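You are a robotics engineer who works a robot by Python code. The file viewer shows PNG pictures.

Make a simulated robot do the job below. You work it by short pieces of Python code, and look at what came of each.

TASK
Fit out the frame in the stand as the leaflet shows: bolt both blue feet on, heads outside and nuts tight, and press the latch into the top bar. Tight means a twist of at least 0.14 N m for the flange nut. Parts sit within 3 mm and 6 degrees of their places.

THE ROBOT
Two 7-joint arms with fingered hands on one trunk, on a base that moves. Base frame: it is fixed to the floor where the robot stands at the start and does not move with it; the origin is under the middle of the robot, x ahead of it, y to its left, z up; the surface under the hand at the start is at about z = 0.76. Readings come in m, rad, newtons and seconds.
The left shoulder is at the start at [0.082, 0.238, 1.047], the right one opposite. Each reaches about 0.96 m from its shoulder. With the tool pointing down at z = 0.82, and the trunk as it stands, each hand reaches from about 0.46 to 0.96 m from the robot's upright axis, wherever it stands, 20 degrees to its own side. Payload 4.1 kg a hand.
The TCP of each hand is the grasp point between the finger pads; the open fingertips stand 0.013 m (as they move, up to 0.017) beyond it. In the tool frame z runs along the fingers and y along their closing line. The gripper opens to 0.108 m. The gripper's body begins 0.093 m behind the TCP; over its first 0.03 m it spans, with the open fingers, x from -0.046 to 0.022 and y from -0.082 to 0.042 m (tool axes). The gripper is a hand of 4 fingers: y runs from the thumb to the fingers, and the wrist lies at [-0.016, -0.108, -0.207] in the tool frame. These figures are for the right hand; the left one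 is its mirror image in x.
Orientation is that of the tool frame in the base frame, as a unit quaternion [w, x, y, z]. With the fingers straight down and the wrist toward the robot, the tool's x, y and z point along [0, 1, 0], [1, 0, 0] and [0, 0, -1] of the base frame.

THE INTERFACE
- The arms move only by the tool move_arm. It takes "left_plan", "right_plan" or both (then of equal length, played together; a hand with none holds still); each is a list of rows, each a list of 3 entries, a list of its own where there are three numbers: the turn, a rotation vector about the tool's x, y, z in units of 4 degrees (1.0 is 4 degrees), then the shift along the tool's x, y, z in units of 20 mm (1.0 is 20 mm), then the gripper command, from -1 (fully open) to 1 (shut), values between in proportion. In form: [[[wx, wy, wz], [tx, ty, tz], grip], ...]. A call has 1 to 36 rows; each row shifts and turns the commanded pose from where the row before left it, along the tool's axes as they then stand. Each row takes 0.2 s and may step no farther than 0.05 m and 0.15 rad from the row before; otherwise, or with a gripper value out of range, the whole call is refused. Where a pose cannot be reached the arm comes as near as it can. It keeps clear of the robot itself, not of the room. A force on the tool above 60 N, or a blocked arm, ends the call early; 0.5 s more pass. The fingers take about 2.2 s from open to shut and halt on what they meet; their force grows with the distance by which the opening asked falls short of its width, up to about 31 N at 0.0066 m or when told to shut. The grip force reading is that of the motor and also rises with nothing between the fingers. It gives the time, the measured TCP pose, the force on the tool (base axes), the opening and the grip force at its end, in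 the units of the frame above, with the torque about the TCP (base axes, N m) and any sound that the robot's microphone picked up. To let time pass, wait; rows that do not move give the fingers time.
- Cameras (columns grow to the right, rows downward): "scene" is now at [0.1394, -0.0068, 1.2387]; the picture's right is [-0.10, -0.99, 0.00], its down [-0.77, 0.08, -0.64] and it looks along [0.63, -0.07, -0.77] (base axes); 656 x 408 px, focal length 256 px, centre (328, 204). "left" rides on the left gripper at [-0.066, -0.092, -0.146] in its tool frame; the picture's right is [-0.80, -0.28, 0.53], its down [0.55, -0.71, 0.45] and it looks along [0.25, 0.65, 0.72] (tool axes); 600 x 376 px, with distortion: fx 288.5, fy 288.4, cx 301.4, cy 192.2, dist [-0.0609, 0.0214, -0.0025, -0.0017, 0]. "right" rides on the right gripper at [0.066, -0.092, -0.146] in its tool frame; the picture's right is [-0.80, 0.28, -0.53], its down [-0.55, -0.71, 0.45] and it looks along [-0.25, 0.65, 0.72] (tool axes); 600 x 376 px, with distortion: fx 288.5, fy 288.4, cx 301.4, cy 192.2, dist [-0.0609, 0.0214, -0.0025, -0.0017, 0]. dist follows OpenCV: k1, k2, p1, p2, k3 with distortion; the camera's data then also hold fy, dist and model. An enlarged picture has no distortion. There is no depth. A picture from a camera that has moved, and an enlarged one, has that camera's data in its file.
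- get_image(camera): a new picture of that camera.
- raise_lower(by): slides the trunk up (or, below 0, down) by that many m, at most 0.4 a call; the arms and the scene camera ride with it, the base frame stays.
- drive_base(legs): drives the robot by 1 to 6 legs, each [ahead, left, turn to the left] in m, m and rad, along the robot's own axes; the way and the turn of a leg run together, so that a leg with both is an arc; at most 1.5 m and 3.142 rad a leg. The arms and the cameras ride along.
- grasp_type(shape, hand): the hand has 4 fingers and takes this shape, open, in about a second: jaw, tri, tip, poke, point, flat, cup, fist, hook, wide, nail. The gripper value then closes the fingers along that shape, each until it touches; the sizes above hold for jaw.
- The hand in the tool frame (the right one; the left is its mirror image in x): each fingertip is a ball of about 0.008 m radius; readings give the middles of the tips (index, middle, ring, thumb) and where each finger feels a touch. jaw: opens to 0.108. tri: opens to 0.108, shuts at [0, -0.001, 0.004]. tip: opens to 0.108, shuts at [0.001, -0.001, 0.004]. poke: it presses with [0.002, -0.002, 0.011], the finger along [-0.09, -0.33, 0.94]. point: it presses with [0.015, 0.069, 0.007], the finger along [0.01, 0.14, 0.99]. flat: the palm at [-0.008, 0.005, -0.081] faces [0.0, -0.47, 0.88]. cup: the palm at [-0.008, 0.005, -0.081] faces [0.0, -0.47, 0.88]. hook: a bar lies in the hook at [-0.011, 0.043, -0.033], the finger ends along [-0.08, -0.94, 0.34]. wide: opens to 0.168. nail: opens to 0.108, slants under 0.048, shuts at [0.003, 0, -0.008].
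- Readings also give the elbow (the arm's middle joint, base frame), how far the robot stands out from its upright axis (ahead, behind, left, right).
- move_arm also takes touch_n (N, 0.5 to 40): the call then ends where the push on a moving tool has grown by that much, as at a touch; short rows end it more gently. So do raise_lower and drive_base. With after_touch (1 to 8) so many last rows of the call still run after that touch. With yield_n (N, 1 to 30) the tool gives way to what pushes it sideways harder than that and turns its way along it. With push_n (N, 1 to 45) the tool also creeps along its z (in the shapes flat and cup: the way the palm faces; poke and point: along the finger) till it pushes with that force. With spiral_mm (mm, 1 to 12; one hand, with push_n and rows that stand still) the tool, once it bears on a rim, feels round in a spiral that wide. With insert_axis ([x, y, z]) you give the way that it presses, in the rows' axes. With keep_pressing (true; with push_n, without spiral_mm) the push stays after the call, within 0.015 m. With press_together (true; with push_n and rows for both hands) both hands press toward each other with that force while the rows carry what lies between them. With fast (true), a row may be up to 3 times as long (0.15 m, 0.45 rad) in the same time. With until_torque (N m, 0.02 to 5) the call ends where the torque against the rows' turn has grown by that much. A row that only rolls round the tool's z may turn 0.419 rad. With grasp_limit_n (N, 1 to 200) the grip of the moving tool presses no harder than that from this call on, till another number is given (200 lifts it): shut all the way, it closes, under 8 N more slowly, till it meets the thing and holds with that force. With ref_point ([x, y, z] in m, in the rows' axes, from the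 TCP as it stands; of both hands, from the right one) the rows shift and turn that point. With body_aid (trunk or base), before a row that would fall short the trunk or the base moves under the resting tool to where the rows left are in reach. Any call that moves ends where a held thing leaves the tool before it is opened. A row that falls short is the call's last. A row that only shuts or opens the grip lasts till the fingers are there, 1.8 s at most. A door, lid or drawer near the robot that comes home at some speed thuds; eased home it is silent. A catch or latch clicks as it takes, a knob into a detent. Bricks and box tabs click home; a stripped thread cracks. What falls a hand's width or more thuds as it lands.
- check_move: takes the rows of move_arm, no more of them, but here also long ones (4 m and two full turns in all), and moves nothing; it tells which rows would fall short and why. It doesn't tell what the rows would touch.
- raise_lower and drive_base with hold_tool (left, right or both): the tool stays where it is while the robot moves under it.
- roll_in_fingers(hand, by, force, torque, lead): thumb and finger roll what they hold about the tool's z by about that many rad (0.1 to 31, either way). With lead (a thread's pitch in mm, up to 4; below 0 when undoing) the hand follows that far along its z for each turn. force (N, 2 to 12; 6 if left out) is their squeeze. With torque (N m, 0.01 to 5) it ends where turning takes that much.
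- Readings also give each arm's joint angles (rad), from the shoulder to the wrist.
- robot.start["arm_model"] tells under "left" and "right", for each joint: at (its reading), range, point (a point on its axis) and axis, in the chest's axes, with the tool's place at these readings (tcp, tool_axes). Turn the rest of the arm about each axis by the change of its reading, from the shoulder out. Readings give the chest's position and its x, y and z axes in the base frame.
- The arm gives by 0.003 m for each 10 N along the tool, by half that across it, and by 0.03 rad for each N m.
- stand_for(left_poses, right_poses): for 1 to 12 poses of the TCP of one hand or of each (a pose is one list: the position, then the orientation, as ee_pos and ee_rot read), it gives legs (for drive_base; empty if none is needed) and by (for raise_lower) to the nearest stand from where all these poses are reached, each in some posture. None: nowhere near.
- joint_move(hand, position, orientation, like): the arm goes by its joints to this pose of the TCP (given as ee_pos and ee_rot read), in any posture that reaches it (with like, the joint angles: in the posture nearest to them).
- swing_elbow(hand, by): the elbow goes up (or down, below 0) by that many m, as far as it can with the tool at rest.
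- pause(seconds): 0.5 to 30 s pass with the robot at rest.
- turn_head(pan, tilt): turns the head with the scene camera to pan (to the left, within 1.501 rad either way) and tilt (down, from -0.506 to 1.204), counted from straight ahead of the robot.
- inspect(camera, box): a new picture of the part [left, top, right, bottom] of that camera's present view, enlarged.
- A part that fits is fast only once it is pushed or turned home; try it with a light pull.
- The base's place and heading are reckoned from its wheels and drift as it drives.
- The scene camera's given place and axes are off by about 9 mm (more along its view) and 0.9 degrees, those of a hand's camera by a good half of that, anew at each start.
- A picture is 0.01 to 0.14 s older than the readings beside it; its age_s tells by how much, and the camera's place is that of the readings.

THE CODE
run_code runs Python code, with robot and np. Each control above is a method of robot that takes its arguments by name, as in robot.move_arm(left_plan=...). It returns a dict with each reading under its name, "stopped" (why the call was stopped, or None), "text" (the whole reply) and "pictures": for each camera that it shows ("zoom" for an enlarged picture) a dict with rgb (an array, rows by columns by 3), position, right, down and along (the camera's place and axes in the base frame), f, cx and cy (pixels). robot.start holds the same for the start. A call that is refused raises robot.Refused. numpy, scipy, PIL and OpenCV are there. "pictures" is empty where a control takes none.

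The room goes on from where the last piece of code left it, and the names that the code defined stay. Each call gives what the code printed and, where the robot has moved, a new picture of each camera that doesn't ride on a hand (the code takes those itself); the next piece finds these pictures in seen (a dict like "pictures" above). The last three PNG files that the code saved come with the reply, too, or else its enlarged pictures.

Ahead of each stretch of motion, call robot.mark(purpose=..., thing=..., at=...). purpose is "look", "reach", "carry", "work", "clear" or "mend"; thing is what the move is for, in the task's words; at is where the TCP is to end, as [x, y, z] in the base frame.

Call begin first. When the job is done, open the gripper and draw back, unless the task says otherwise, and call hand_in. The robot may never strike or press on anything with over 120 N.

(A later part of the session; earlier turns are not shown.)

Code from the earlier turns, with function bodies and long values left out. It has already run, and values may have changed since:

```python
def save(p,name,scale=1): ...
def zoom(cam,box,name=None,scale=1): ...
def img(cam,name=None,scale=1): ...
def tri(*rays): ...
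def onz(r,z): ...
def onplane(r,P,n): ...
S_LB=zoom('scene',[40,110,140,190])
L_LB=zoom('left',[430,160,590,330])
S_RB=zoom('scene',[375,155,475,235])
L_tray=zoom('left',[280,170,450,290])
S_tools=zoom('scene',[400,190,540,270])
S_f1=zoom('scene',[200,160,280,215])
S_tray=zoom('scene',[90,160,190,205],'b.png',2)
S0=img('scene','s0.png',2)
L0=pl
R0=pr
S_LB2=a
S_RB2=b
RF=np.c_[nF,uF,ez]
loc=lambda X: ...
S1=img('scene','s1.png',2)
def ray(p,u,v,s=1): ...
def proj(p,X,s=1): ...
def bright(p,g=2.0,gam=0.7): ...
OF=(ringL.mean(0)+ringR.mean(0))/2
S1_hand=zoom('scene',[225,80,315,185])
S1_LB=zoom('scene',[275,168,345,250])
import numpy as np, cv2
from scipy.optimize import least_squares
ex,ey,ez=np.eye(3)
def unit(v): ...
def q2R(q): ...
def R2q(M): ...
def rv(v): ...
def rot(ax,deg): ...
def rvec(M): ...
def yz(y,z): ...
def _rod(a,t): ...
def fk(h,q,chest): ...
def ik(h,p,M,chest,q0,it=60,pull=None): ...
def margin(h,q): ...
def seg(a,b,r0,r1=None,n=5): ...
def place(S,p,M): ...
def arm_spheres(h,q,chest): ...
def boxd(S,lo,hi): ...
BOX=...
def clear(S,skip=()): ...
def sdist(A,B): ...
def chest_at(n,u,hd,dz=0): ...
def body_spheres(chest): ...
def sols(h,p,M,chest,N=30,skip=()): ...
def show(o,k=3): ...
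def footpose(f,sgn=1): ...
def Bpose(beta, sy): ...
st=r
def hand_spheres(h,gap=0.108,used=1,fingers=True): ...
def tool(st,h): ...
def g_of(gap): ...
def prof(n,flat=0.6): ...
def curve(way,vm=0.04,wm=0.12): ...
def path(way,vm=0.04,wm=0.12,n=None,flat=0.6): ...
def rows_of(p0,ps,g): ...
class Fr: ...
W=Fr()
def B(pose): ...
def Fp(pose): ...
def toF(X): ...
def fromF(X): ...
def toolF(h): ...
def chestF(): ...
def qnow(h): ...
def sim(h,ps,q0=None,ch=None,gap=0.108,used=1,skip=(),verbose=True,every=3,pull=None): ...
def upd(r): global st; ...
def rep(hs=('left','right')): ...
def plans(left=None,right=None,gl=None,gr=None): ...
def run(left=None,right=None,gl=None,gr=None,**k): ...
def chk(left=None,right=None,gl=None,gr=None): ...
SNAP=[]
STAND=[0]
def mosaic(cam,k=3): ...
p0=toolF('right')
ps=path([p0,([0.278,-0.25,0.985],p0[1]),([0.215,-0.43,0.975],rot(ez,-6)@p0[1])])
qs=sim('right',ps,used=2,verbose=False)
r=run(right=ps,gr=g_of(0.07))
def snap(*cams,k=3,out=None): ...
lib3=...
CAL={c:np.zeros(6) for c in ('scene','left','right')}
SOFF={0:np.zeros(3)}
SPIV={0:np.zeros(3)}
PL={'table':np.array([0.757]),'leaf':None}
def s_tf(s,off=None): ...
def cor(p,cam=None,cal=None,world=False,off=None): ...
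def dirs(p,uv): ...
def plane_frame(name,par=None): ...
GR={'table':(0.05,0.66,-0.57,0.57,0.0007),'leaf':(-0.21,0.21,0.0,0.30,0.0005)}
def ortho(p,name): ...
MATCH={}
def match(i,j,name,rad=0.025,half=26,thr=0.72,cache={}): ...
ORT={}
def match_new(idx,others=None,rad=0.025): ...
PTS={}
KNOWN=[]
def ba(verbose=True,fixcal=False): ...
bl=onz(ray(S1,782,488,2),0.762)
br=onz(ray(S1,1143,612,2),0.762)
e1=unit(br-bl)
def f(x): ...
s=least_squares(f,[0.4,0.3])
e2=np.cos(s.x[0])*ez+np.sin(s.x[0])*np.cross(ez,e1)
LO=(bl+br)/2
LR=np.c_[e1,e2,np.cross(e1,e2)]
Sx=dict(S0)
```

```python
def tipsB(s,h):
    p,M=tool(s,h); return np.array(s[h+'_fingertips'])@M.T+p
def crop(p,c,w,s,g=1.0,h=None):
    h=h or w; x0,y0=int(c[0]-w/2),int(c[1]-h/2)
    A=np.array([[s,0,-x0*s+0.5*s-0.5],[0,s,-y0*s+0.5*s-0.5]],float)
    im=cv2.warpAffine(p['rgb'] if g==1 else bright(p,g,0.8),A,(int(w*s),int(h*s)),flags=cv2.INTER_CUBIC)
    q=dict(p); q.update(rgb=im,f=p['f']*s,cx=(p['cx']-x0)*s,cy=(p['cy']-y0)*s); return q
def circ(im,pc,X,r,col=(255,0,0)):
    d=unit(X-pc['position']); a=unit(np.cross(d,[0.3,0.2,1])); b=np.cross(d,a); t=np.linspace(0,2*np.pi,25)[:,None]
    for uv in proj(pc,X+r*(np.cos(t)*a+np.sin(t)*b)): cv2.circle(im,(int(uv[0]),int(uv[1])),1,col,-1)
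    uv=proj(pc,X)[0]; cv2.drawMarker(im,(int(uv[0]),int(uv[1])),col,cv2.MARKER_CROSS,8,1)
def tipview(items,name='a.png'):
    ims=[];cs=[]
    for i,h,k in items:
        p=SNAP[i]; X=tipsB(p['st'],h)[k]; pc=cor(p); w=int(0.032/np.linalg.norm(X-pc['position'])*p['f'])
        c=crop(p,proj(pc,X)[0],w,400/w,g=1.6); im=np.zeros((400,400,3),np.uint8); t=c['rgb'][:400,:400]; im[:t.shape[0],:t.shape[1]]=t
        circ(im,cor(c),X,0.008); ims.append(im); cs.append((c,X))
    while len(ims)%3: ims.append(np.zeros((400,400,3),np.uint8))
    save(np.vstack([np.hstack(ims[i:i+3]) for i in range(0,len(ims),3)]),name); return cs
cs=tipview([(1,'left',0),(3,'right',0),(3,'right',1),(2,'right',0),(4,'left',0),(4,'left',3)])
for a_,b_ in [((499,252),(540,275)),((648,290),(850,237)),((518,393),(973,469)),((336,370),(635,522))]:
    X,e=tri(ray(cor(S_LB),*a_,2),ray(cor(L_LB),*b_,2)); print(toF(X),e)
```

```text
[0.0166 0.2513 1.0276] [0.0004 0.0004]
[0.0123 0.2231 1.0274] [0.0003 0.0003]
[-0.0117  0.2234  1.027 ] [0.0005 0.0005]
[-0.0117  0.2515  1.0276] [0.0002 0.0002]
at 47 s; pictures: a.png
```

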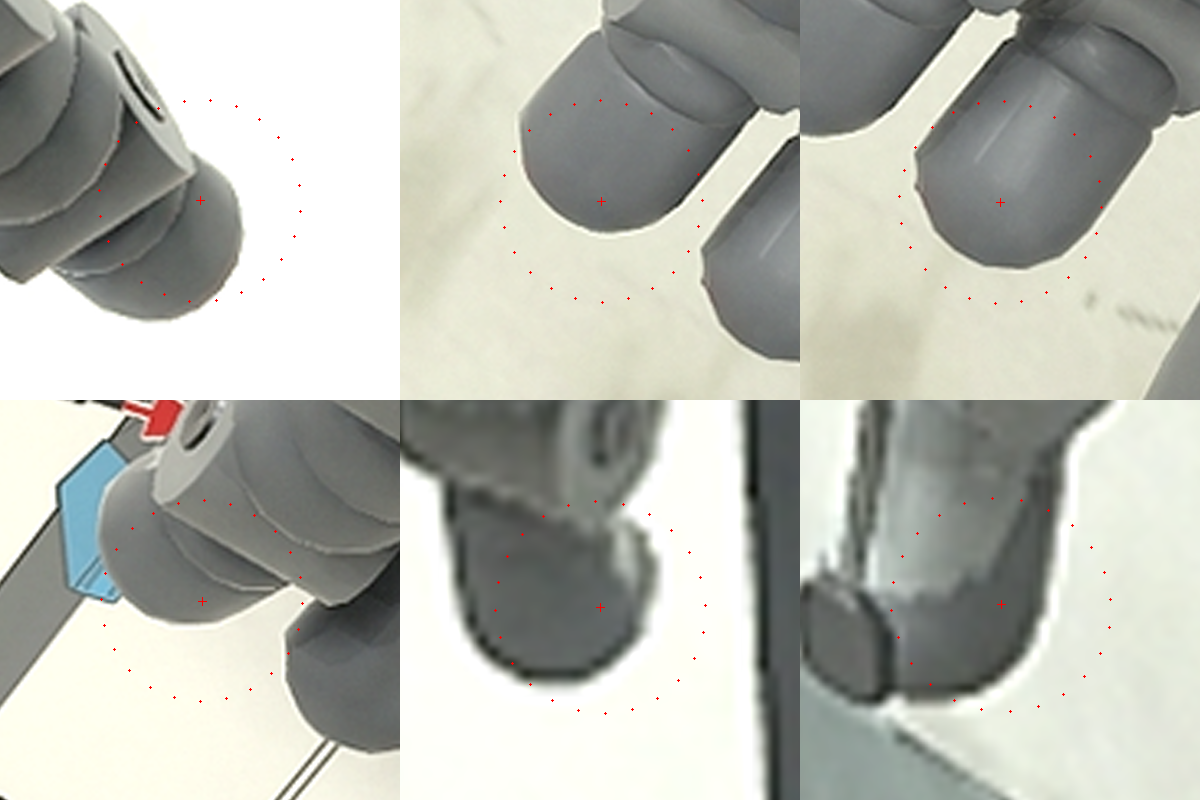

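```python
for (c,X),uv in zip(cs,[(155,233),(208,145),(205,180),(187,135),(150,190),(135,198)]): KNOWN.append((c,*uv,X,0.0025))
def addp(name,p,u,v,s=2): PTS.setdefault(name,[]).append((p,u/s,v/s))
for nm,a_,b_,c_ in [('L_bo',(598,132),(540,275),(542,107)),('L_fi',(633,402),(973,469),(516,208)),('L_fo',(291,355),(635,522),(428,154))]:
    addp(nm,S_LB2,*a_); addp(nm,L_LB,*b_); addp(nm,S1_LB,*c_)
for nm,a_,b_,c_ in [('riv_fl',(98,452),(205,578),(389,423)),('riv_br',(1188,384),(899,180),(922,630)),('riv_fr',(1033,585),(962,390),(787,715)),('latchdot',(179,266),(197,438),(477,344))]:
    addp(nm,S_tray,*a_); addp(nm,L_tray,*b_); addp(nm,S1_LB,*c_)
addp('nut1',S_tray,987,403); addp('nut1',L_tray,835,275); addp('nut1',S1_LB,816,596)
addp('f1hole',S_f1,487,492); addp('f1hole',L_LB,937,71)
PW=ba(1)
for k,v in PW.items(): print(k,toF(v))
zr=np.mean([PW[k][2] for k in ('L_bo','L_fi','L_fo')])
RRi=onz(ray(cor(S_RB2),386,370,2),zr); print(toF(RRi)); d=PW['L_fi']-RRi; print(np.linalg.norm(d),np.degrees(np.arctan2(-d[0],d[1])))
zt=PW['f1hole'][2]; print('foot top',zt-PL['table'])
f1=np.array([onz(ray(cor(S_f1),*uv,2),zt) for uv in [(487,492),(540,360),(765,172),(832,338),(700,432),(422,500)]])
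a_=unit(f1[1]-f1[2]); print(np.degrees(np.arctan2(a_[1],a_[0])),((f1-f1[0])@np.c_[a_,np.cross(ez,a_)]*1000).round(1).tolist())
for uv,k in [((735,533),4),((865,440),3)]:
    print(onplane(ray(cor(S_f1),*uv,2),f1[k],np.cross(ez,unit(f1[3]-f1[4])))[2]-zt)
```

```text
scene [  3.2  -1.7 -18.6  12.8   7.5   5.2] +- [0.5 0.8 0.7 0.5 0.5 0.4]
left [ -3.2   1.3  -7.5 -11.1  -8.2  -9.8] +- [0.9 0.9 0.9 0.8 1.7 0.9]
right [ 0.1 -0.8  7.1  8.  -3.3  5.6] +- [1.  0.5 0.6 0.9 0.6 0.3]
table 0.7585 +- 0.0010 stands {0: [0.0, 0.0, 0.0]}
[(('known', 'left'), 3.5), (('known', 'right'), 3.9), (('known', 'right'), 1.2), (('known', 'right'), 4.7), (('known', 'scene'), 3.5), (('known', 'scene'), 4.7)]
L_bo [0.0166 0.2504 1.0275]
L_fi [-0.0117  0.2226  1.0269]
L_fo [-0.0116  0.2507  1.0274]
riv_fl [0.1239 0.5004 0.7668]
riv_br [0.1788 0.2951 0.7668]
riv_fr [0.1224 0.2955 0.7665]
latchdot [0.1518 0.4839 0.7947]
nut1 [0.1503 0.3126 0.7859]
f1hole [0.1428 0.1368 0.7846]
[-0.0156 -0.2294  1.0273]
0.45195084099762234 -16.189846443481333
foot top [0.026]
142.38229471293437 [[0.0, 0.0], [-27.3, -15.0], [-83.4, -15.0], [-57.7, 24.4], [-29.0, 20.7], [7.0, -7.9]]
-0.02544193045706622
-0.025938968311961186
at 47 s; pictures: none, as the robot has not moved
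```

```python
mid=(PW['L_fi']+RRi)/2; uFw=unit((PW['L_fi']-RRi)*[1,1,0]); nFw=np.cross(uFw,ez)
RFw=np.c_[nFw,uFw,ez]; OFw=(mid+0.011*nFw)*[1,1,0]
def setW():
    Rz,t=s_tf(STAND[0]); W.R=Rz.T@RFw; W.O=Rz.T@(OFw-t)
w2F=lambda X:(np.array(X)-OFw)@RFw
setW()
LEAF=np.array([w2F(plane_frame('leaf')[0]+plane_frame('leaf')[1]@[a,b,0]) for a in np.linspace(-0.21,0.21,22) for b in np.linspace(0,0.3,16)])
BOX.update({'legL':([0.012,0.223,0],[0.048,0.241,1.21]),'legR':([0.012,-0.241,0],[0.048,-0.223,1.21]),'bar':([0.012,-0.237,1.193],[0.048,0.237,1.218]),
 'brL':([-0.011,0.223,0.986],[0.04,0.262,1.032]),'brR':([-0.011,-0.262,0.986],[0.04,-0.223,1.032]),'table':([0.05,-1.6,0],[0.68,0.57,0.7585])})
print('bar',toF(onplane(ray(cor(S1),823,189,2),fromF([0.034,0,0]),W.R[:,0])), 'edge',[toF(onz(ray(cor(S0),*uv),0.7585)) for uv in [(51,203),(551,280)]])
HL=np.array([0,0.254,0.9965]); HR=HL*[1,-1,1]
a_=unit(f1[1]-f1[2])@RFw; F1=(w2F(f1[0])-[0,0,0.013],np.c_[np.cross(ez,a_),ez,a_]); print(F1)
def robotF():
    x,y,h=st['robot x, y, heading']; p=toF([x,y,0]); return p[0],p[1],np.degrees(h-np.arctan2(W.R[1,0],W.R[0,0]))
print(robotF())
gp=F1[0]+F1[1]@[0.003,0,-0.036]; gM=yz(rot(ez,0)@-F1[1]@[np.cos(0.065),0,np.sin(0.065)],-ez); print(gp,gM[:,1])
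for s in [(-0.58,-0.06,0,0),(-0.58,-0.06,0,-0.12),(-0.58,-0.15,0,-0.1),(-0.55,-0.2,5,-0.1),(-0.55,-0.2,16,-0.1),(-0.55,-0.3,16,-0.1),(-0.55,-0.2,5,0)]:
    ch=chest_at(*s); x,Rt,_,_=fk('left',qnow('left'),ch); print(s,x.round(3))
    way=[(x,Rt),([-0.10,0.19,0.9],yz([1,0.35,0],-ez)),([0.02,0.11,0.85],yz([1,1,0],-ez)),(gp+[0,0,0.06],gM),(gp,gM)]
    q=sim('left',path(way),ch=ch,gap=0.06,skip=('table',),verbose=False); print('   ',q.round(2),fk('left',q,ch)[2][3].round(2))
```

```text
bar [0.034  0.0414 1.2157] edge [array([0.0545, 0.587 , 0.7585]), array([ 0.0544, -0.5869,  0.7585])]
(array([0.1441, 0.1415, 0.7716]), array([[-0.3653,  0.    , -0.9309],
       [-0.9309,  0.    ,  0.3653],
       [ 0.    ,  1.    ,  0.    ]]))
(np.float64(-0.36616093301542857), np.float64(-0.20161653506854382), np.float64(16.304438002507496))
[0.1765 0.1256 0.7716] [0.425  0.9052 0.    ]
(-0.58, -0.06, 0, 0) [-0.049  0.352  1.026]
left rows 19 min margin 0.02 arm (-0.019, 'brL') hand (0.036, 'brL') err 0.0470
    [ 1.32  0.6  -1.34  1.4   0.93 -1.79  2.17] [-0.12  0.28  1.  ]
(-0.58, -0.06, 0, -0.12) [-0.049  0.352  0.906]
left rows 18 min margin 0.02 arm (-0.018, 'brL') hand (0.034, 'brL') err 0.0214
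    [ 1.55  0.69 -1.4   1.45  1.15 -1.84  2.15] [-0.12  0.28  0.98]
(-0.58, -0.15, 0, -0.1) [-0.049  0.262  0.926]
left rows 16 min margin 0.02 arm (0.005, 'brL') hand (0.002, 'brL') err 0.0171
    [ 1.38  0.82 -1.25  1.51  0.99 -1.85  2.02] [-0.14  0.26  0.96]
(-0.55, -0.2, 5, -0.1) [-0.057  0.257  0.926]
left rows 15 min margin 0.02 arm (0.013, 'brL') hand (0.01, 'brL') err 0.0123
    [ 1.35  0.81 -1.21  1.56  0.95 -1.85  1.97] [-0.15  0.24  0.95]
(-0.55, -0.2, 16, -0.1) [-0.153  0.343  0.926]
left rows 18 min margin 0.04 arm (0.041, 'brL') hand (0.04, 'leaf') err 0.0002
    [ 1.45  0.5  -1.23  1.3   0.89 -1.78  1.85] [-0.18  0.21  0.94]
(-0.55, -0.3, 16, -0.1) [-0.153  0.243  0.926]
left rows 15 min margin 0.04 arm (0.063, 'bar') hand (0.038, 'brL') err 0.0001
    [ 1.32  0.57 -1.03  1.24  0.72 -1.76  1.62] [-0.2   0.15  0.91]
(-0.55, -0.2, 5, 0) [-0.057  0.257  1.026]
left rows 17 min margin 0.02 arm (0.018, 'brL') hand (0.006, 'brL') err 0.0271
    [ 1.13  0.71 -1.11  1.49  0.72 -1.81  1.94] [-0.16  0.23  0.96]
at 47 s; pictures: none, as the robot has not moved
```

```python
def swing(h,q,ch,by):
    x,Rt,P,A=fk(h,q,ch); z0=P[3][2]
    for k in range(200):
        _,_,P,A=fk(h,q,ch); e=z0+by-P[3][2]
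        if abs(e)<0.002: break
        J=np.r_[np.cross(A,x-P).T,0.3*A.T]; nv=np.linalg.svd(J)[2][-1]
        dz=sum(np.cross(A[i],P[3]-P[i])[2]*nv[i] for i in range(3))
        if abs(dz)<0.01: break
        qn,er=ik(h,x,Rt,ch,q+nv*np.clip(e/dz,-0.05,0.05),it=5)
        if margin(h,qn)<0.05: break
        q=qn
    return q
for s in [(-0.56,-0.26,16,0),(-0.58,-0.18,16,0),(-0.58,-0.1,8,0),(-0.6,-0.04,8,0)]:
  for by in (0,0.12,0.2):
    ch=chest_at(*s); x,Rt,_,_=fk('left',qnow('left'),ch); print(s,by,x.round(3),end=' ')
    way=[(x,Rt),([-0.07,0.19,0.93],yz([1,0.6,0],-ez)),([0.05,0.12,0.88],yz([1,1.3,0],-ez)),(gp+[0,0,0.06],gM),(gp,gM)]
    q=sim('left',path(way),q0=swing('left',qnow('left'),ch,by),ch=ch,gap=0.06,skip=('table',),verbose=False); print('   ',q.round(2),fk('left',q,ch)[2][3].round(2))
```

```text
(-0.56, -0.26, 16, 0) 0 [-0.163  0.283  1.026] left rows 16 min margin 0.04 arm (0.029, 'bar') hand (0.013, 'brL') err 0.0001
    [ 1.22  0.44 -1.08  1.14  0.62 -1.66  1.7 ] [-0.2   0.15  0.95]
(-0.56, -0.26, 16, 0) 0.12 [-0.163  0.283  1.026] left rows 16 min margin 0.13 arm (0.028, 'bar') hand (0.013, 'brL') err 0.0001
    [ 1.27  0.48 -1.2   1.17  0.72 -1.62  1.76] [-0.2   0.16  0.97]
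(-0.56, -0.26, 16, 0) 0.2 [-0.163  0.283  1.026] left rows 16 min margin 0.02 arm (0.029, 'bar') hand (0.013, 'brL') err 0.0001
    [ 1.81  0.45 -2.26  1.25  1.53 -1.02  2.07] [-0.18  0.1   1.15]
(-0.58, -0.18, 16, 0) 0 [-0.183  0.363  1.026] left rows 18 min margin 0.04 arm (0.027, 'bar') hand (0.015, 'brL') err 0.0001
    [ 1.33  0.32 -1.23  1.03  0.74 -1.64  1.81] [-0.2   0.18  0.98]
(-0.58, -0.18, 16, 0) 0.12 [-0.183  0.363  1.026] left rows 18 min margin 0.07 arm (0.027, 'bar') hand (0.015, 'brL') err 0.0001
    [ 1.35  0.33 -1.26  1.04  0.77 -1.63  1.83] [-0.2   0.18  0.98]
(-0.58, -0.18, 16, 0) 0.2 [-0.183  0.363  1.026] left rows 18 min margin 0.03 arm (0.031, 'bar') hand (0.015, 'brL') err 0.0001
    [ 1.81  0.29 -2.21  1.12  1.61 -1.1   2.06] [-0.18  0.12  1.13]
(-0.58, -0.1, 8, 0) 0 [-0.111  0.382  1.026] left rows 18 min margin 0.03 arm (0.011, 'brL') hand (0.019, 'brL') err 0.0001
    [ 1.38  0.45 -1.38  1.24  0.92 -1.7   2.06] [-0.15  0.24  1.  ]
(-0.58, -0.1, 8, 0) 0.12 [-0.111  0.382  1.026] left rows 18 min margin 0.03 arm (0.011, 'brL') hand (0.019, 'brL') err 0.0002
    [ 1.38  0.45 -1.38  1.24  0.91 -1.7   2.06] [-0.15  0.24  1.  ]
(-0.58, -0.1, 8, 0) 0.2 [-0.111  0.382  1.026] left rows 18 min margin 0.02 arm (0.022, 'bar') hand (0.019, 'brL') err 0.0001
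    [ 1.88  0.34 -2.29  1.29  1.66 -1.11  2.24] [-0.15  0.16  1.16]
(-0.6, -0.04, 8, 0) 0 [-0.131  0.442  1.026] left rows 20 min margin 0.03 arm (0.017, 'brL') hand (0.02, 'brL') err 0.0001
    [ 1.44  0.28 -1.41  1.02  0.95 -1.67  2.03] [-0.16  0.23  1.01]
(-0.6, -0.04, 8, 0) 0.12 [-0.131  0.442  1.026] left rows 20 min margin 0.03 arm (0.017, 'brL') hand (0.02, 'brL') err 0.0001
    [ 1.44  0.28 -1.42  1.02  0.96 -1.67  2.04] [-0.16  0.23  1.01]
(-0.6, -0.04, 8, 0) 0.2 [-0.131  0.442  1.026] left rows 20 min margin 0.03 arm (0.028, 'bar') hand (0.02, 'brL') err 0.0001
    [ 1.84  0.2  -2.23  1.06  1.73 -1.19  2.16] [-0.16  0.17  1.13]
at 47 s; pictures: none, as the robot has not moved
```

```python
def overlay(p,Ss,name,scale=1.0,col=(255,0,0)):
    pc=cor(p); im=p['rgb'].copy()
    for s in Ss:
        X=fromF(s[:3]); d=X-pc['position']
        if d@pc['along']<0.08: continue
        d=unit(d); a=unit(np.cross(d,[0.3,0.2,1])); b=np.cross(d,a); t=np.linspace(0,2*np.pi,33)[:,None]
        cv2.polylines(im,[proj(pc,X+s[3]*(np.cos(t)*a+np.sin(t)*b)).astype(np.int32)],True,col,1)
    save(im,name,scale)
p=SNAP[4]
S=np.vstack([arm_spheres('left',qnow('left'),chestF())[7:],place(hand_spheres('left',0.105,1),*toolF('left'))])
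overlay(crop(p,(480,400),960,1.3,h=700),S,'a.png')
```

```text
at 47 s; pictures: a.png
```

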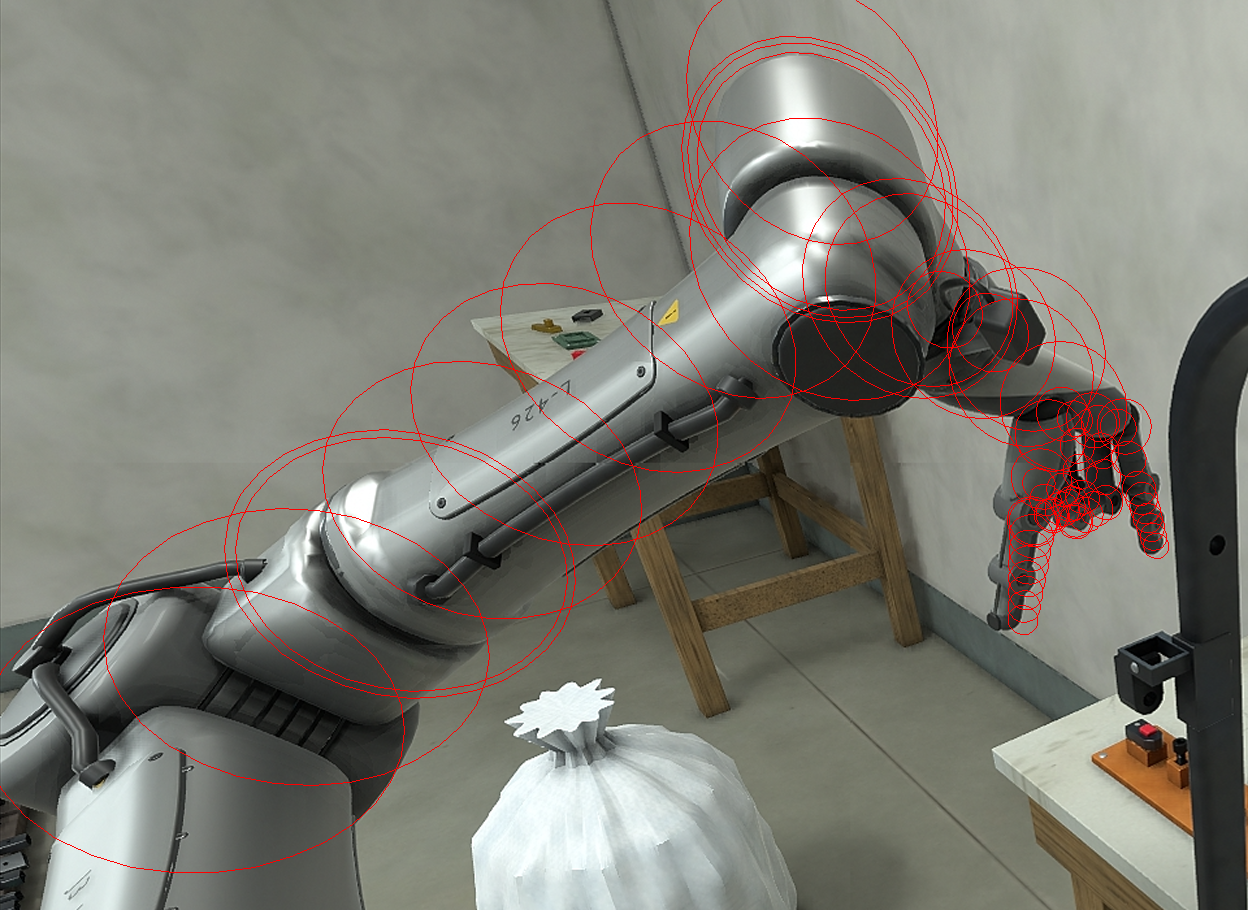

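```python
def arm_spheres(h,q,chest):
    x,Rt,P,A=fk(h,q,chest)
    J=P[4]+A[4]*((P[5]-P[4])@A[4]); d=unit(J-P[5])
    E=P[2]+A[2]*((P[3]-P[2])@A[2])
    return np.vstack([seg(P[1],E,0.065,0.06,6),[[*P[3],0.07]],seg(P[3],P[4],0.062,0.05,3),seg(P[4],J,0.048,0.04,7),seg(J+0.012*d,P[5]-0.008*d,0.044,n=4),seg(P[5],P[6],0.042,n=2)])
def hand_spheres(h,gap=0.108,used=1,fingers=True):
    S=[seg([-0.012,0.005,-0.098],[-0.016,-0.075,-0.165],0.03,0.04,4),seg([0.01,0.028,-0.082],[-0.035,0.028,-0.082],0.015,n=3),
       np.array([[0.069,-0.099,-0.154,0.027]]),seg([0.02,-0.095,-0.165],[0.05,-0.1,-0.16],0.015,n=2)]
    if fingers:
        for i,x in enumerate([0.009 if used>1 else 0.001,-0.01,-0.028]):
            if i<used:
                y=gap/2+0.008; ym=0.024+0.45*(y-0.008)
                S+=[seg([x+0.003,0.03,-0.08],[x,ym,-0.038],0.010,0.010,3),seg([x,ym,-0.038],[x,y,0.004],0.010,0.008,7)]
            else:
                S+=[seg([x,0.03,-0.08],[x,0.029,-0.033],0.01,n=4),seg([x,0.029,-0.033],[x,0.001,-0.031],0.01,n=4),seg([x,0.001,-0.031],[x,-0.006,-0.052],0.009,n=3)]
        y=-(gap/2+0.008); ym=-0.028+0.35*(y+0.008)
        S+=[seg([0.004,-0.025,-0.09],[0.004,ym,-0.05],0.018,0.014,3),seg([0.004,ym,-0.05],[0,y,0.003],0.014,0.008,8)]
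    S=np.vstack(S)
    if h=='left': S[:,0]*=-1
    return S
S=np.vstack([arm_spheres('left',qnow('left'),chestF())[5:],place(hand_spheres('left',0.105,1),*toolF('left'))])
overlay(crop(p,(480,400),960,1.0,h=700),S,'a.png')
for s in [(-0.56,-0.26,16,0),(-0.56,-0.26,16,-0.1),(-0.58,-0.18,16,-0.05),(-0.58,-0.1,8,-0.05),(-0.62,-0.04,8,-0.05)]:
  for by in (0,0.2):
    ch=chest_at(*s); x,Rt,_,_=fk('left',qnow('left'),ch); print(s,by,x.round(3),end=' ')
    way=[(x,Rt),([-0.06,0.13,0.92],yz([1,0.6,0],-ez)),([0.08,0.09,0.86],yz([1,1.3,0],-ez)),(gp+[0,0,0.05],gM),(gp,gM)]
    q=sim('left',path(way),q0=swing('left',qnow('left'),ch,by),ch=ch,gap=0.06,skip=('table',),verbose=False); print('   ',q.round(2),fk('left',q,ch)[2][3].round(2),clear(arm_spheres('left',q,ch)))
```

```text
(-0.56, -0.26, 16, 0) 0 [-0.163  0.283  1.026] left rows 17 min margin 0.05 arm (0.075, 'bar') hand (0.04, 'leaf') err 0.0001
    [ 1.21  0.44 -1.06  1.14  0.6  -1.67  1.69] [-0.2   0.15  0.95] (0.097, 'brL')
(-0.56, -0.26, 16, 0) 0.2 [-0.163  0.283  1.026] left rows 17 min margin 0.02 arm (0.064, 'bar') hand (0.04, 'leaf') err 0.0001
    [ 1.81  0.45 -2.26  1.25  1.53 -1.02  2.07] [-0.18  0.1   1.15] (0.088, 'bar')
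(-0.56, -0.26, 16, -0.1) 0 [-0.163  0.283  0.926] left rows 16 min margin 0.03 arm (0.073, 'bar') hand (0.04, 'leaf') err 0.0001
    [ 1.38  0.53 -1.13  1.21  0.79 -1.75  1.7 ] [-0.2   0.17  0.92] (0.09, 'brL')
(-0.56, -0.26, 16, -0.1) 0.2 [-0.163  0.283  0.926] left rows 16 min margin 0.05 arm (0.073, 'bar') hand (0.04, 'leaf') err 0.0001
    [ 1.98  0.49 -2.28  1.28  1.69 -1.07  1.95] [-0.2   0.09  1.11] (0.111, 'bar')
(-0.58, -0.18, 16, -0.05) 0 [-0.183  0.363  0.976] left rows 19 min margin 0.04 arm (0.064, 'brL') hand (0.04, 'leaf') err 0.0001
    [ 1.41  0.36 -1.23  1.08  0.81 -1.69  1.8 ] [-0.19  0.18  0.96] (0.072, 'brL')
(-0.58, -0.18, 16, -0.05) 0.2 [-0.183  0.363  0.976] left rows 19 min margin 0.05 arm (0.073, 'bar') hand (0.04, 'leaf') err 0.0002
    [ 1.9   0.31 -2.22  1.15  1.69 -1.12  2.02] [-0.19  0.12  1.12] (0.107, 'bar')
(-0.58, -0.1, 8, -0.05) 0 [-0.111  0.382  0.976] left rows 19 min margin 0.02 arm (0.015, 'brL') hand (0.036, 'brL') err 0.0001
    [ 1.44  0.49 -1.36  1.28  0.97 -1.76  2.04] [-0.15  0.25  0.98] (0.018, 'brL')
(-0.58, -0.1, 8, -0.05) 0.2 [-0.111  0.382  0.976] left rows 19 min margin 0.03 arm (0.06, 'bar') hand (0.036, 'brL') err 0.0001
    [ 1.95  0.39 -2.25  1.31  1.7  -1.15  2.19] [-0.16  0.16  1.14] (0.081, 'bar')
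(-0.62, -0.04, 8, -0.05) 0 [-0.151  0.442  0.976] left rows 21 min margin 0.02 arm (0.042, 'brL') hand (0.04, 'leaf') err 0.0001
    [ 1.52  0.25 -1.39  0.9   0.99 -1.67  1.94] [-0.18  0.21  0.98] (0.046, 'brL')
(-0.62, -0.04, 8, -0.05) 0.2 [-0.151  0.442  0.976] left rows 21 min margin 0.05 arm (0.073, 'bar') hand (0.04, 'leaf') err 0.0001
    [ 1.87  0.18 -2.2   0.93  1.79 -1.25  2.03] [-0.19  0.16  1.09] (0.085, 'brL')
at 47 s; pictures: a.png
```

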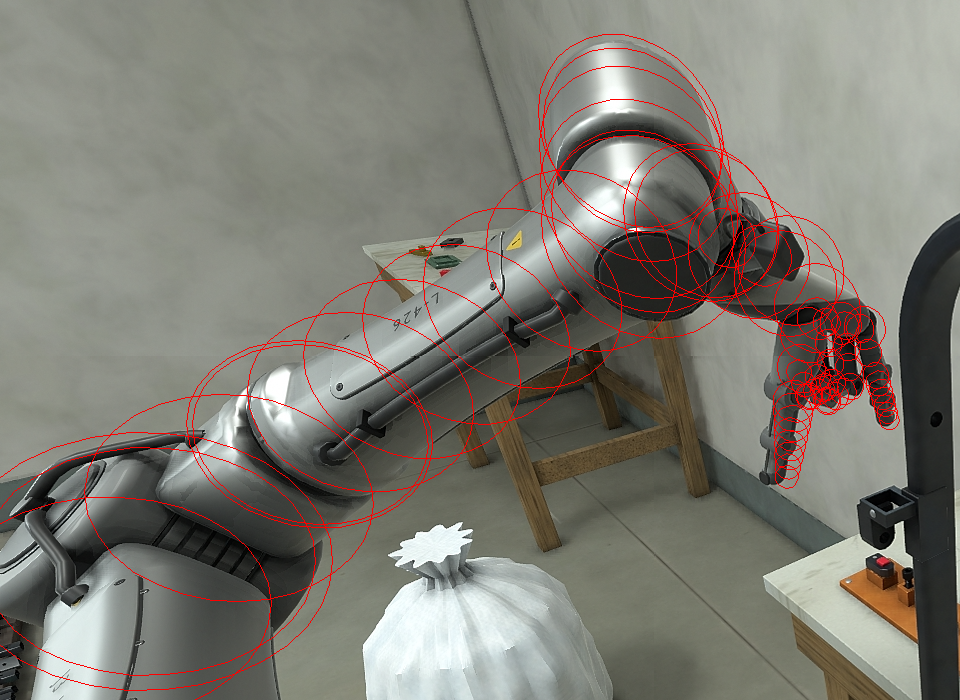

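```python
def simdrive(s0,s1,qs,dz=0,gaps=(0.1,0.07),used=(1,2)):
    out=[]
    for t in np.linspace(0,1,15):
        s=np.array(s0)*(1-t)+np.array(s1)*t; ch=chest_at(*s,dz)
        for h,q,g,u in zip(('left','right'),qs,gaps,used):
            x,Rt,_,_=fk(h,q,ch); out.append((*clear(np.vstack([arm_spheres(h,q,ch),place(hand_spheres(h,g,u),x,Rt)])),h,round(t,2)))
    print('drive',min(o for o in out if o[2]=='left'),min(o for o in out if o[2]=='right'))
s1=(-0.558,-0.258,16.3)
simdrive(robotF(),s1,(qnow('left'),qnow('right')))
ch=chest_at(*s1); x,Rt,_,_=fk('left',qnow('left'),ch)
way=[(x,Rt),([-0.02,0.16,0.93],rot(ey,-25)@yz([1,0.6,0],-ez)),([0.11,0.11,0.86],rot(ey,-15)@yz([1,1.3,0],-ez)),(gp+[0,0,0.05],gM),(gp,gM)]
qpick=sim('left',path(way),ch=ch,gap=0.06,skip=('table',),every=2)
def Apose(Ft,zf=-0.036): # left hand on the foot, thumb on the short side
    return Ft[0]+Ft[1]@[0.003,0.0,zf], Ft[1]@yz([-np.cos(0.065),0,-np.sin(0.065)],-ey)
def Bp(Ft,beta=25,sy=-1,c=(-0.002,0,-0.056)):
    z=np.array([np.cos(np.radians(beta)),0,np.sin(np.radians(beta))]); return Ft[0]+Ft[1]@(np.array(c)-0.004*z), Ft[1]@yz([0,sy,0],z)
res=[]
for psi in (-50,-30,-10):
  for tau in (0,25,50):
    for rho in (0,-20):
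      for pos in ([0.47,0,0.92],[0.47,0.0,1.02]):
        Rb=rot(ez,s1[2]); Rf=Rb@rot(ez,psi)@rot(ex,rho)@rot(ey,-tau)@np.c_[ey,ez,ex]
        Ft=(np.array([s1[0],s1[1],0])+Rb@pos,Rf); A=Apose(Ft); Bq=Bp(Ft)
        out=[]
        for h,q,way in (('left',qpick,[(gp,gM),(gp+[-0.02,-0.01,0.07],gM),([0.05,0.06,0.9],rot(ey,-25)@yz([1,0.3,0],-ez)),A]),('right',qnow('right'),[fk('right',qnow('right'),ch)[:2],Bq])):
            m=9;e_=0
            for p_,M_ in path(way):
                q,e=ik(h,p_,M_,ch,q,it=10); m=min(m,margin(h,q)); e_=max(e_,e)
            out+=[round(m,2),round(margin(h,q),2),round(e_,3),q.round(1)]
        res.append((psi,tau,rho,pos[2],*out))
res.sort(key=lambda r:-min(r[5],r[9])+10*(r[6]+r[10]))
for r_ in res[:8]: print(r_)
```

```text
drive (0.033, 'legL', 'left', np.float64(0.0)) (0.117, 'legR', 'right', np.float64(0.07))
0 [-0.158  0.28   1.022] [ 0.6   1.43 -0.01  2.26  1.36 -1.63  0.86] e0.000 m0.25 (0.21, 'legL') (0.106, 'brL') b0.32 [-0.53  0.38  1.04]
2 [-0.128  0.245  1.   ] [ 0.61  1.35 -0.11  2.36  1.15 -1.59  1.03] e0.000 m0.15 (0.195, 'legL') (0.073, 'brL') b0.31 [-0.51  0.38  1.01]
4 [-0.078  0.199  0.966] [ 0.64  1.17 -0.34  2.43  0.74 -1.57  1.24] e0.000 m0.09 (0.162, 'brL') (0.028, 'brL') b0.31 [-0.47  0.36  0.96]
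6 [-0.023  0.162  0.932] [ 0.7   0.98 -0.56  2.35  0.39 -1.6   1.38] e0.000 m0.16 (0.129, 'brL') (0.022, 'brL') b0.30 [-0.41  0.33  0.91]
8 [0.04  0.13  0.897] [ 0.81  0.77 -0.71  2.14  0.25 -1.69  1.5 ] e0.000 m0.32 (0.109, 'brL') (0.034, 'legL') b0.32 [-0.34  0.28  0.88]
10 [0.104 0.11  0.864] [ 0.95  0.59 -0.77  1.82  0.28 -1.79  1.58] e0.000 m0.21 (0.109, 'bar') (0.058, 'legL') b0.30 [-0.27  0.22  0.89]
12 [0.16 0.12 0.84] [ 1.13  0.44 -0.81  1.35  0.4  -1.82  1.57] e0.000 m0.18 (0.104, 'brL') (0.086, 'leaf') b0.29 [-0.22  0.16  0.93]
14 [0.177 0.126 0.805] [ 1.18  0.36 -0.85  1.12  0.43 -1.77  1.56] e0.000 m0.24 (0.105, 'brL') (0.055, 'leaf') b0.28 [-0.2   0.13  0.93]
16 [0.177 0.126 0.772] [ 1.14  0.35 -0.87  1.1   0.41 -1.71  1.58] e0.000 m0.29 (0.116, 'legL') (0.04, 'leaf') b0.28 [-0.21  0.13  0.92]
left rows 17 min margin 0.09 arm (0.1, 'brL') hand (0.021, 'brL') err 0.0001
(-30, 0, -20, 1.02, np.float64(0.06), np.float64(0.42), np.float64(0.0), array([ 1.3,  0.9, -0.7,  2. ,  2.4, -1.2, -0.8]), np.float64(0.12), np.float64(0.19), np.float64(0.0), array([ 1.8,  0.7, -1. ,  2.3, -1.7,  1.6,  1.4]))
(-50, 0, -20, 1.02, np.float64(0.06), np.float64(0.27), np.float64(0.0), array([ 1.4,  0.8, -0.8,  1.8,  2.6, -1.5, -1. ]), np.float64(0.11), np.float64(0.14), np.float64(0.0), array([ 1.9,  0.5, -1. ,  2.2, -1.7,  1.9,  1.7]))
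(-10, 0, -20, 1.02, np.float64(0.07), np.float64(0.25), np.float64(0.0), array([ 1.3,  1.1, -0.7,  2.3,  2.2, -0.9, -0.3]), np.float64(0.12), np.float64(0.12), np.float64(0.0), array([ 1.7,  1. , -1. ,  2.4, -1.6,  1.3,  0.9]))
(-30, 0, -20, 0.92, np.float64(0.06), np.float64(0.43), np.float64(0.0), array([ 1.3,  1. , -0.9,  2.1,  2.4, -1.1, -0.9]), np.float64(0.04), np.float64(0.09), np.float64(0.0), array([ 1.5,  0.5, -1. ,  2.4, -2. ,  1.8,  1.4]))
(-50, 0, -20, 0.92, np.float64(0.06), np.float64(0.36), np.float64(0.0), array([ 1.3,  0.8, -0.9,  1.9,  2.5, -1.4, -1.2]), np.float64(0.02), np.float64(0.02), np.float64(0.0), array([ 1.6,  0.4, -1.1,  2.2, -2. ,  2. ,  1.7]))
(-10, 0, -20, 0.92, np.float64(0.06), np.float64(0.19), np.float64(0.0), array([ 1.2,  1.1, -1. ,  2.3,  2. , -0.7, -0.5]), np.float64(0.02), np.float64(0.02), np.float64(0.0), array([ 1.4,  0.8, -1. ,  2.5, -1.9,  1.4,  0.9]))
(-10, 0, 0, 1.02, np.float64(0.07), np.float64(0.3), np.float64(0.0), array([ 1.5,  0.9, -0.8,  2.2,  2. , -1.2, -0.1]), np.float64(0.02), np.float64(0.02), np.float64(0.01), array([ 1. ,  0.6, -0.3,  2.5, -1.9,  1.8,  0.7]))
(-10, 50, 0, 0.92, np.float64(0.02), np.float64(0.02), np.float64(0.005), array([ 2.3,  0.8, -2.5,  2.5, -0.6, -0.7,  1.5]), np.float64(0.02), np.float64(0.09), np.float64(0.005), array([-0.4, -0.3, -0.1,  2.4, -2.4,  1.1, -1.7]))
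at 47 s; pictures: none, as the robot has not moved
```

```python
def newstand():
    k=max(SOFF)+1; Rz,t=s_tf(STAND[0]); x,y,h=st['robot x, y, heading']; piv=np.array([x,y,0.])
    SPIV[k]=piv; d=Rz@piv+t-piv; SOFF[k]=np.array([d[0],d[1],SOFF[STAND[0]][2]]); STAND[0]=k; setW()
robot.mark(purpose='reach',thing='blue foot',at=fromF(gp).tolist())
upd(robot.drive_base(legs=[[-0.2,0,0]])); newstand(); rep(); print(robotF())
snap('scene','left','right')
```

```text
t 49.5 stopped: None []
left F [-0.1623  0.2865  1.0243] y [0.96  0.282 0.   ] z [ 0.  0. -1.] gap 0.1007 gf 0.0 force(F) [-0.1 -0.4 -0.6] tq [-0.01 -0.   -0.02] q [ 0.6   1.44  0.01  2.24  1.39 -1.64  0.82] elbow [-0.54  0.38  1.04]
right F [ 0.0244 -0.4809  0.9761] y [0.983 0.182 0.004] z [ 0.004 -0.    -1.   ] gap 0.0702 gf 0.1 force(F) [-0.1 -0.   0.8] tq [0.02 0.02 0.04] q [ 1.3   1.84 -1.02  2.1  -1.64  1.16 -2.34] elbow [-0.26 -0.8   1.17]
(np.float64(-0.559911654660976), np.float64(-0.26234665825160347), np.float64(16.247142222994416))
snap 6 scene
snap 7 left
snap 8 right
at 67 s; pictures: scene, snap_scene.png, snap_left.png, snap_right.png
```

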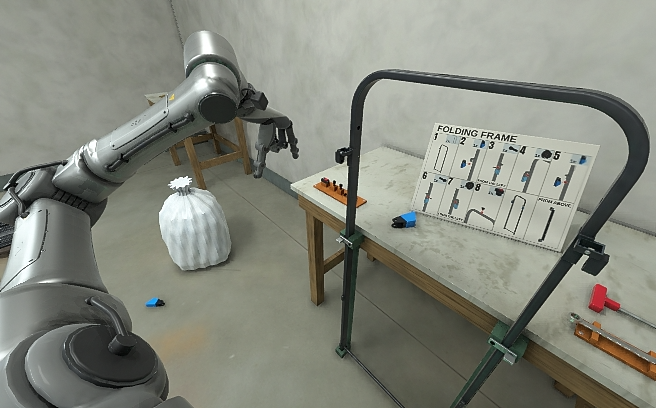

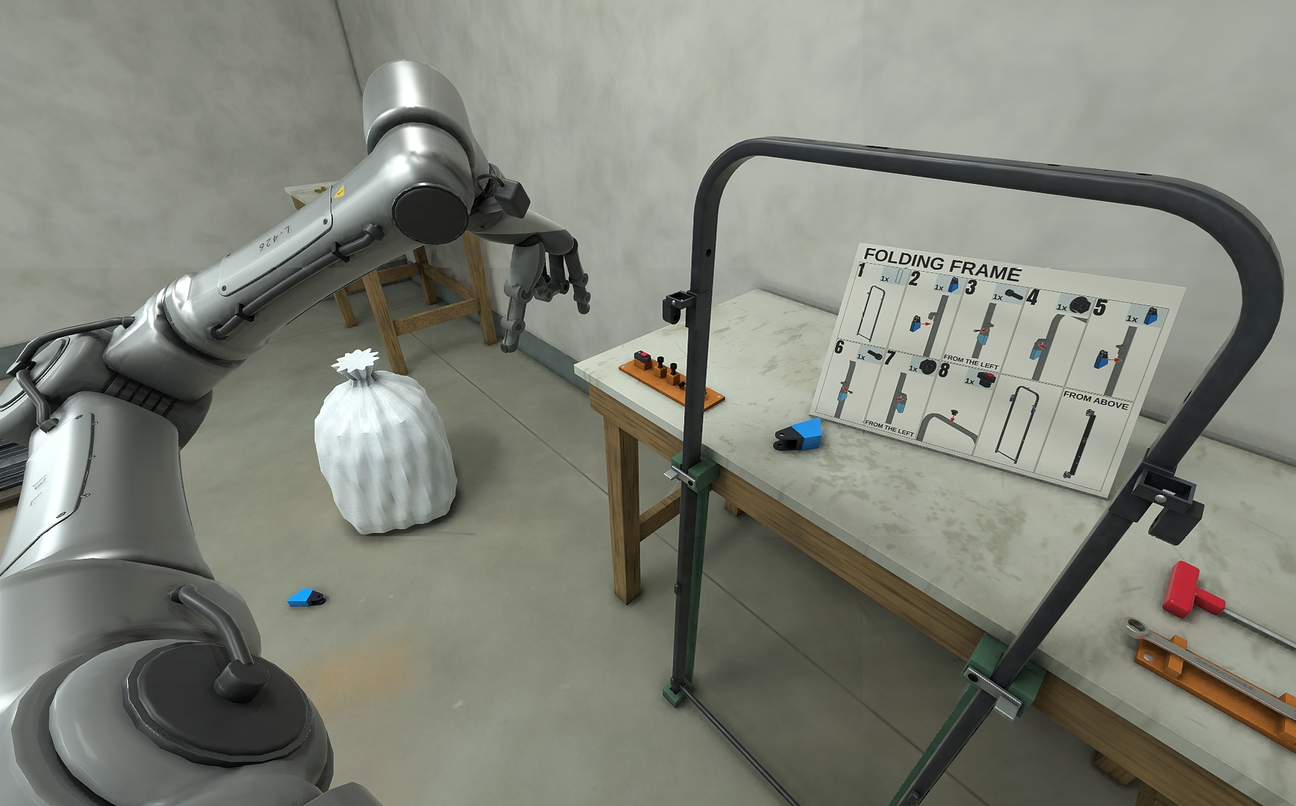

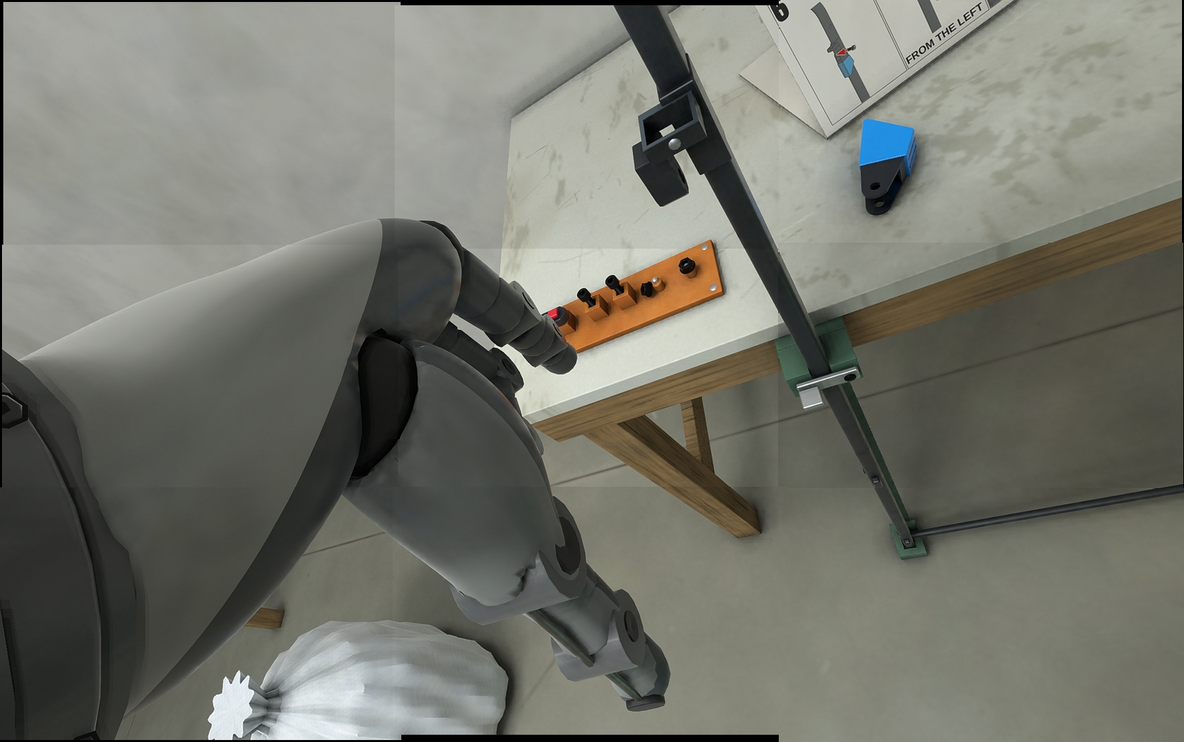

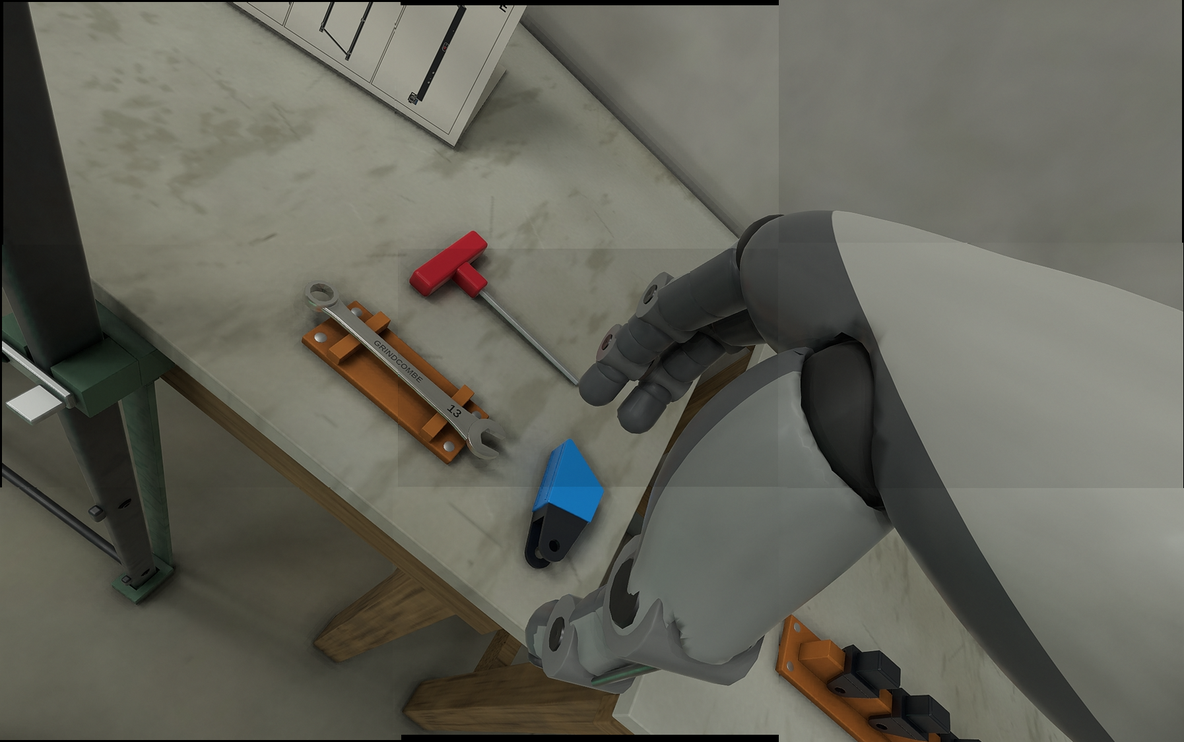

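```python
def zc(cam,box,name=None,g=1):
    p=zoom(cam,box); p.update(cam=cam,stand=STAND[0],st={k:v for k,v in st.items() if k!='pictures'})
    if name: save(p['rgb'] if g==1 else bright(p,g),name,2)
    return p
def zat(cam,XF,size,name=None,g=1,ref=None):
    p=img(cam); p['cam']=cam; pc=cor(p); pc['dist']=None; X=fromF(XF); uv=proj(pc,X)[0]; z=(X-pc['position'])@pc['along']
    Wd,Ht=(656,408) if cam=='scene' else (600,376); w=max(size/z*p['f'],10); h=w*Ht/Wd
    x0=np.clip(uv[0]-w/2,0,Wd-w); y0=np.clip(uv[1]-h/2,0,Ht-h)
    return zc(cam,[round(x0),round(y0),round(x0+w),round(y0+h)],name,g)
match_new([6,7,8],[1,2,3,4,6,7,8]); PW=ba(1); setW()
Xfl=toF(onz(ray(cor(SNAP[6]),306,598,0.66),0.013)); print('floor foot',Xfl, proj(cor(SNAP[4]),fromF(Xfl),0.66))
print('bag',[toF(onz(ray(cor(SNAP[6]),*uv,0.66),0)) for uv in [(355,532),(440,520)]])
a=zat('scene',Xfl,0.4,'a.png')
S2_RB=zat('scene',HR+[0,0.01,0.01],0.1,'b.png',2)
L2_LB=zat('left',HL+[0,0,0.01],0.1,'c.png',2)
```

```text
(6, 1, 'table', 60) (6, 1, 'leaf', 8) (6, 2, 'table', 28) (6, 2, 'leaf', 60) (6, 3, 'table', 33) (6, 3, 'leaf', 21) (6, 4, 'table', 60) (6, 4, 'leaf', 60) (7, 1, 'table', 60) (7, 2, 'table', 11) (7, 2, 'leaf', 11) (7, 4, 'table', 60) (7, 4, 'leaf', 11) (7, 6, 'table', 60) (7, 6, 'leaf', 11) (8, 2, 'table', 8) (8, 3, 'table', 60) (8, 3, 'leaf', 6) (8, 4, 'table', 60) (8, 6, 'table', 60) (8, 6, 'leaf', 9) 
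scene [  3.7  -2.4 -18.7  11.7   7.7   6.3] +- [0.5 0.7 0.7 0.3 0.4 0.3]
left [ -4.   -1.2  -7.4 -13.8  -6.6  -5.5] +- [0.4 0.8 0.8 0.5 0.6 0.5]
right [ 0.1  0.7  7.5 10.3 -1.8  6.8] +- [0.9 0.4 0.6 0.4 0.4 0.2]
table 0.7582 +- 0.0009 stands {0: [0.0, 0.0, 0.0], 1: [-0.3, -1.4, 1.9]}
[((4, 3, 'table'), 1.1), ((8, 3, 'table'), 1.0), ((8, 4, 'table'), 1.1), ((8, 6, 'table'), 1.2), (('known', 'left'), 3.3), (('known', 'right'), 3.0), (('known', 'right'), 3.6), (('known', 'scene'), 2.8), (('known', 'scene'), 4.0)]
floor foot [-0.5649  1.1314  0.013 ] [[227.0118 658.0105]]
bag [array([-0.3819,  1.3113,  0.    ]), array([-0.1542,  1.1715,  0.    ])]
at 72 s; pictures: a.png, b.png, c.png
```

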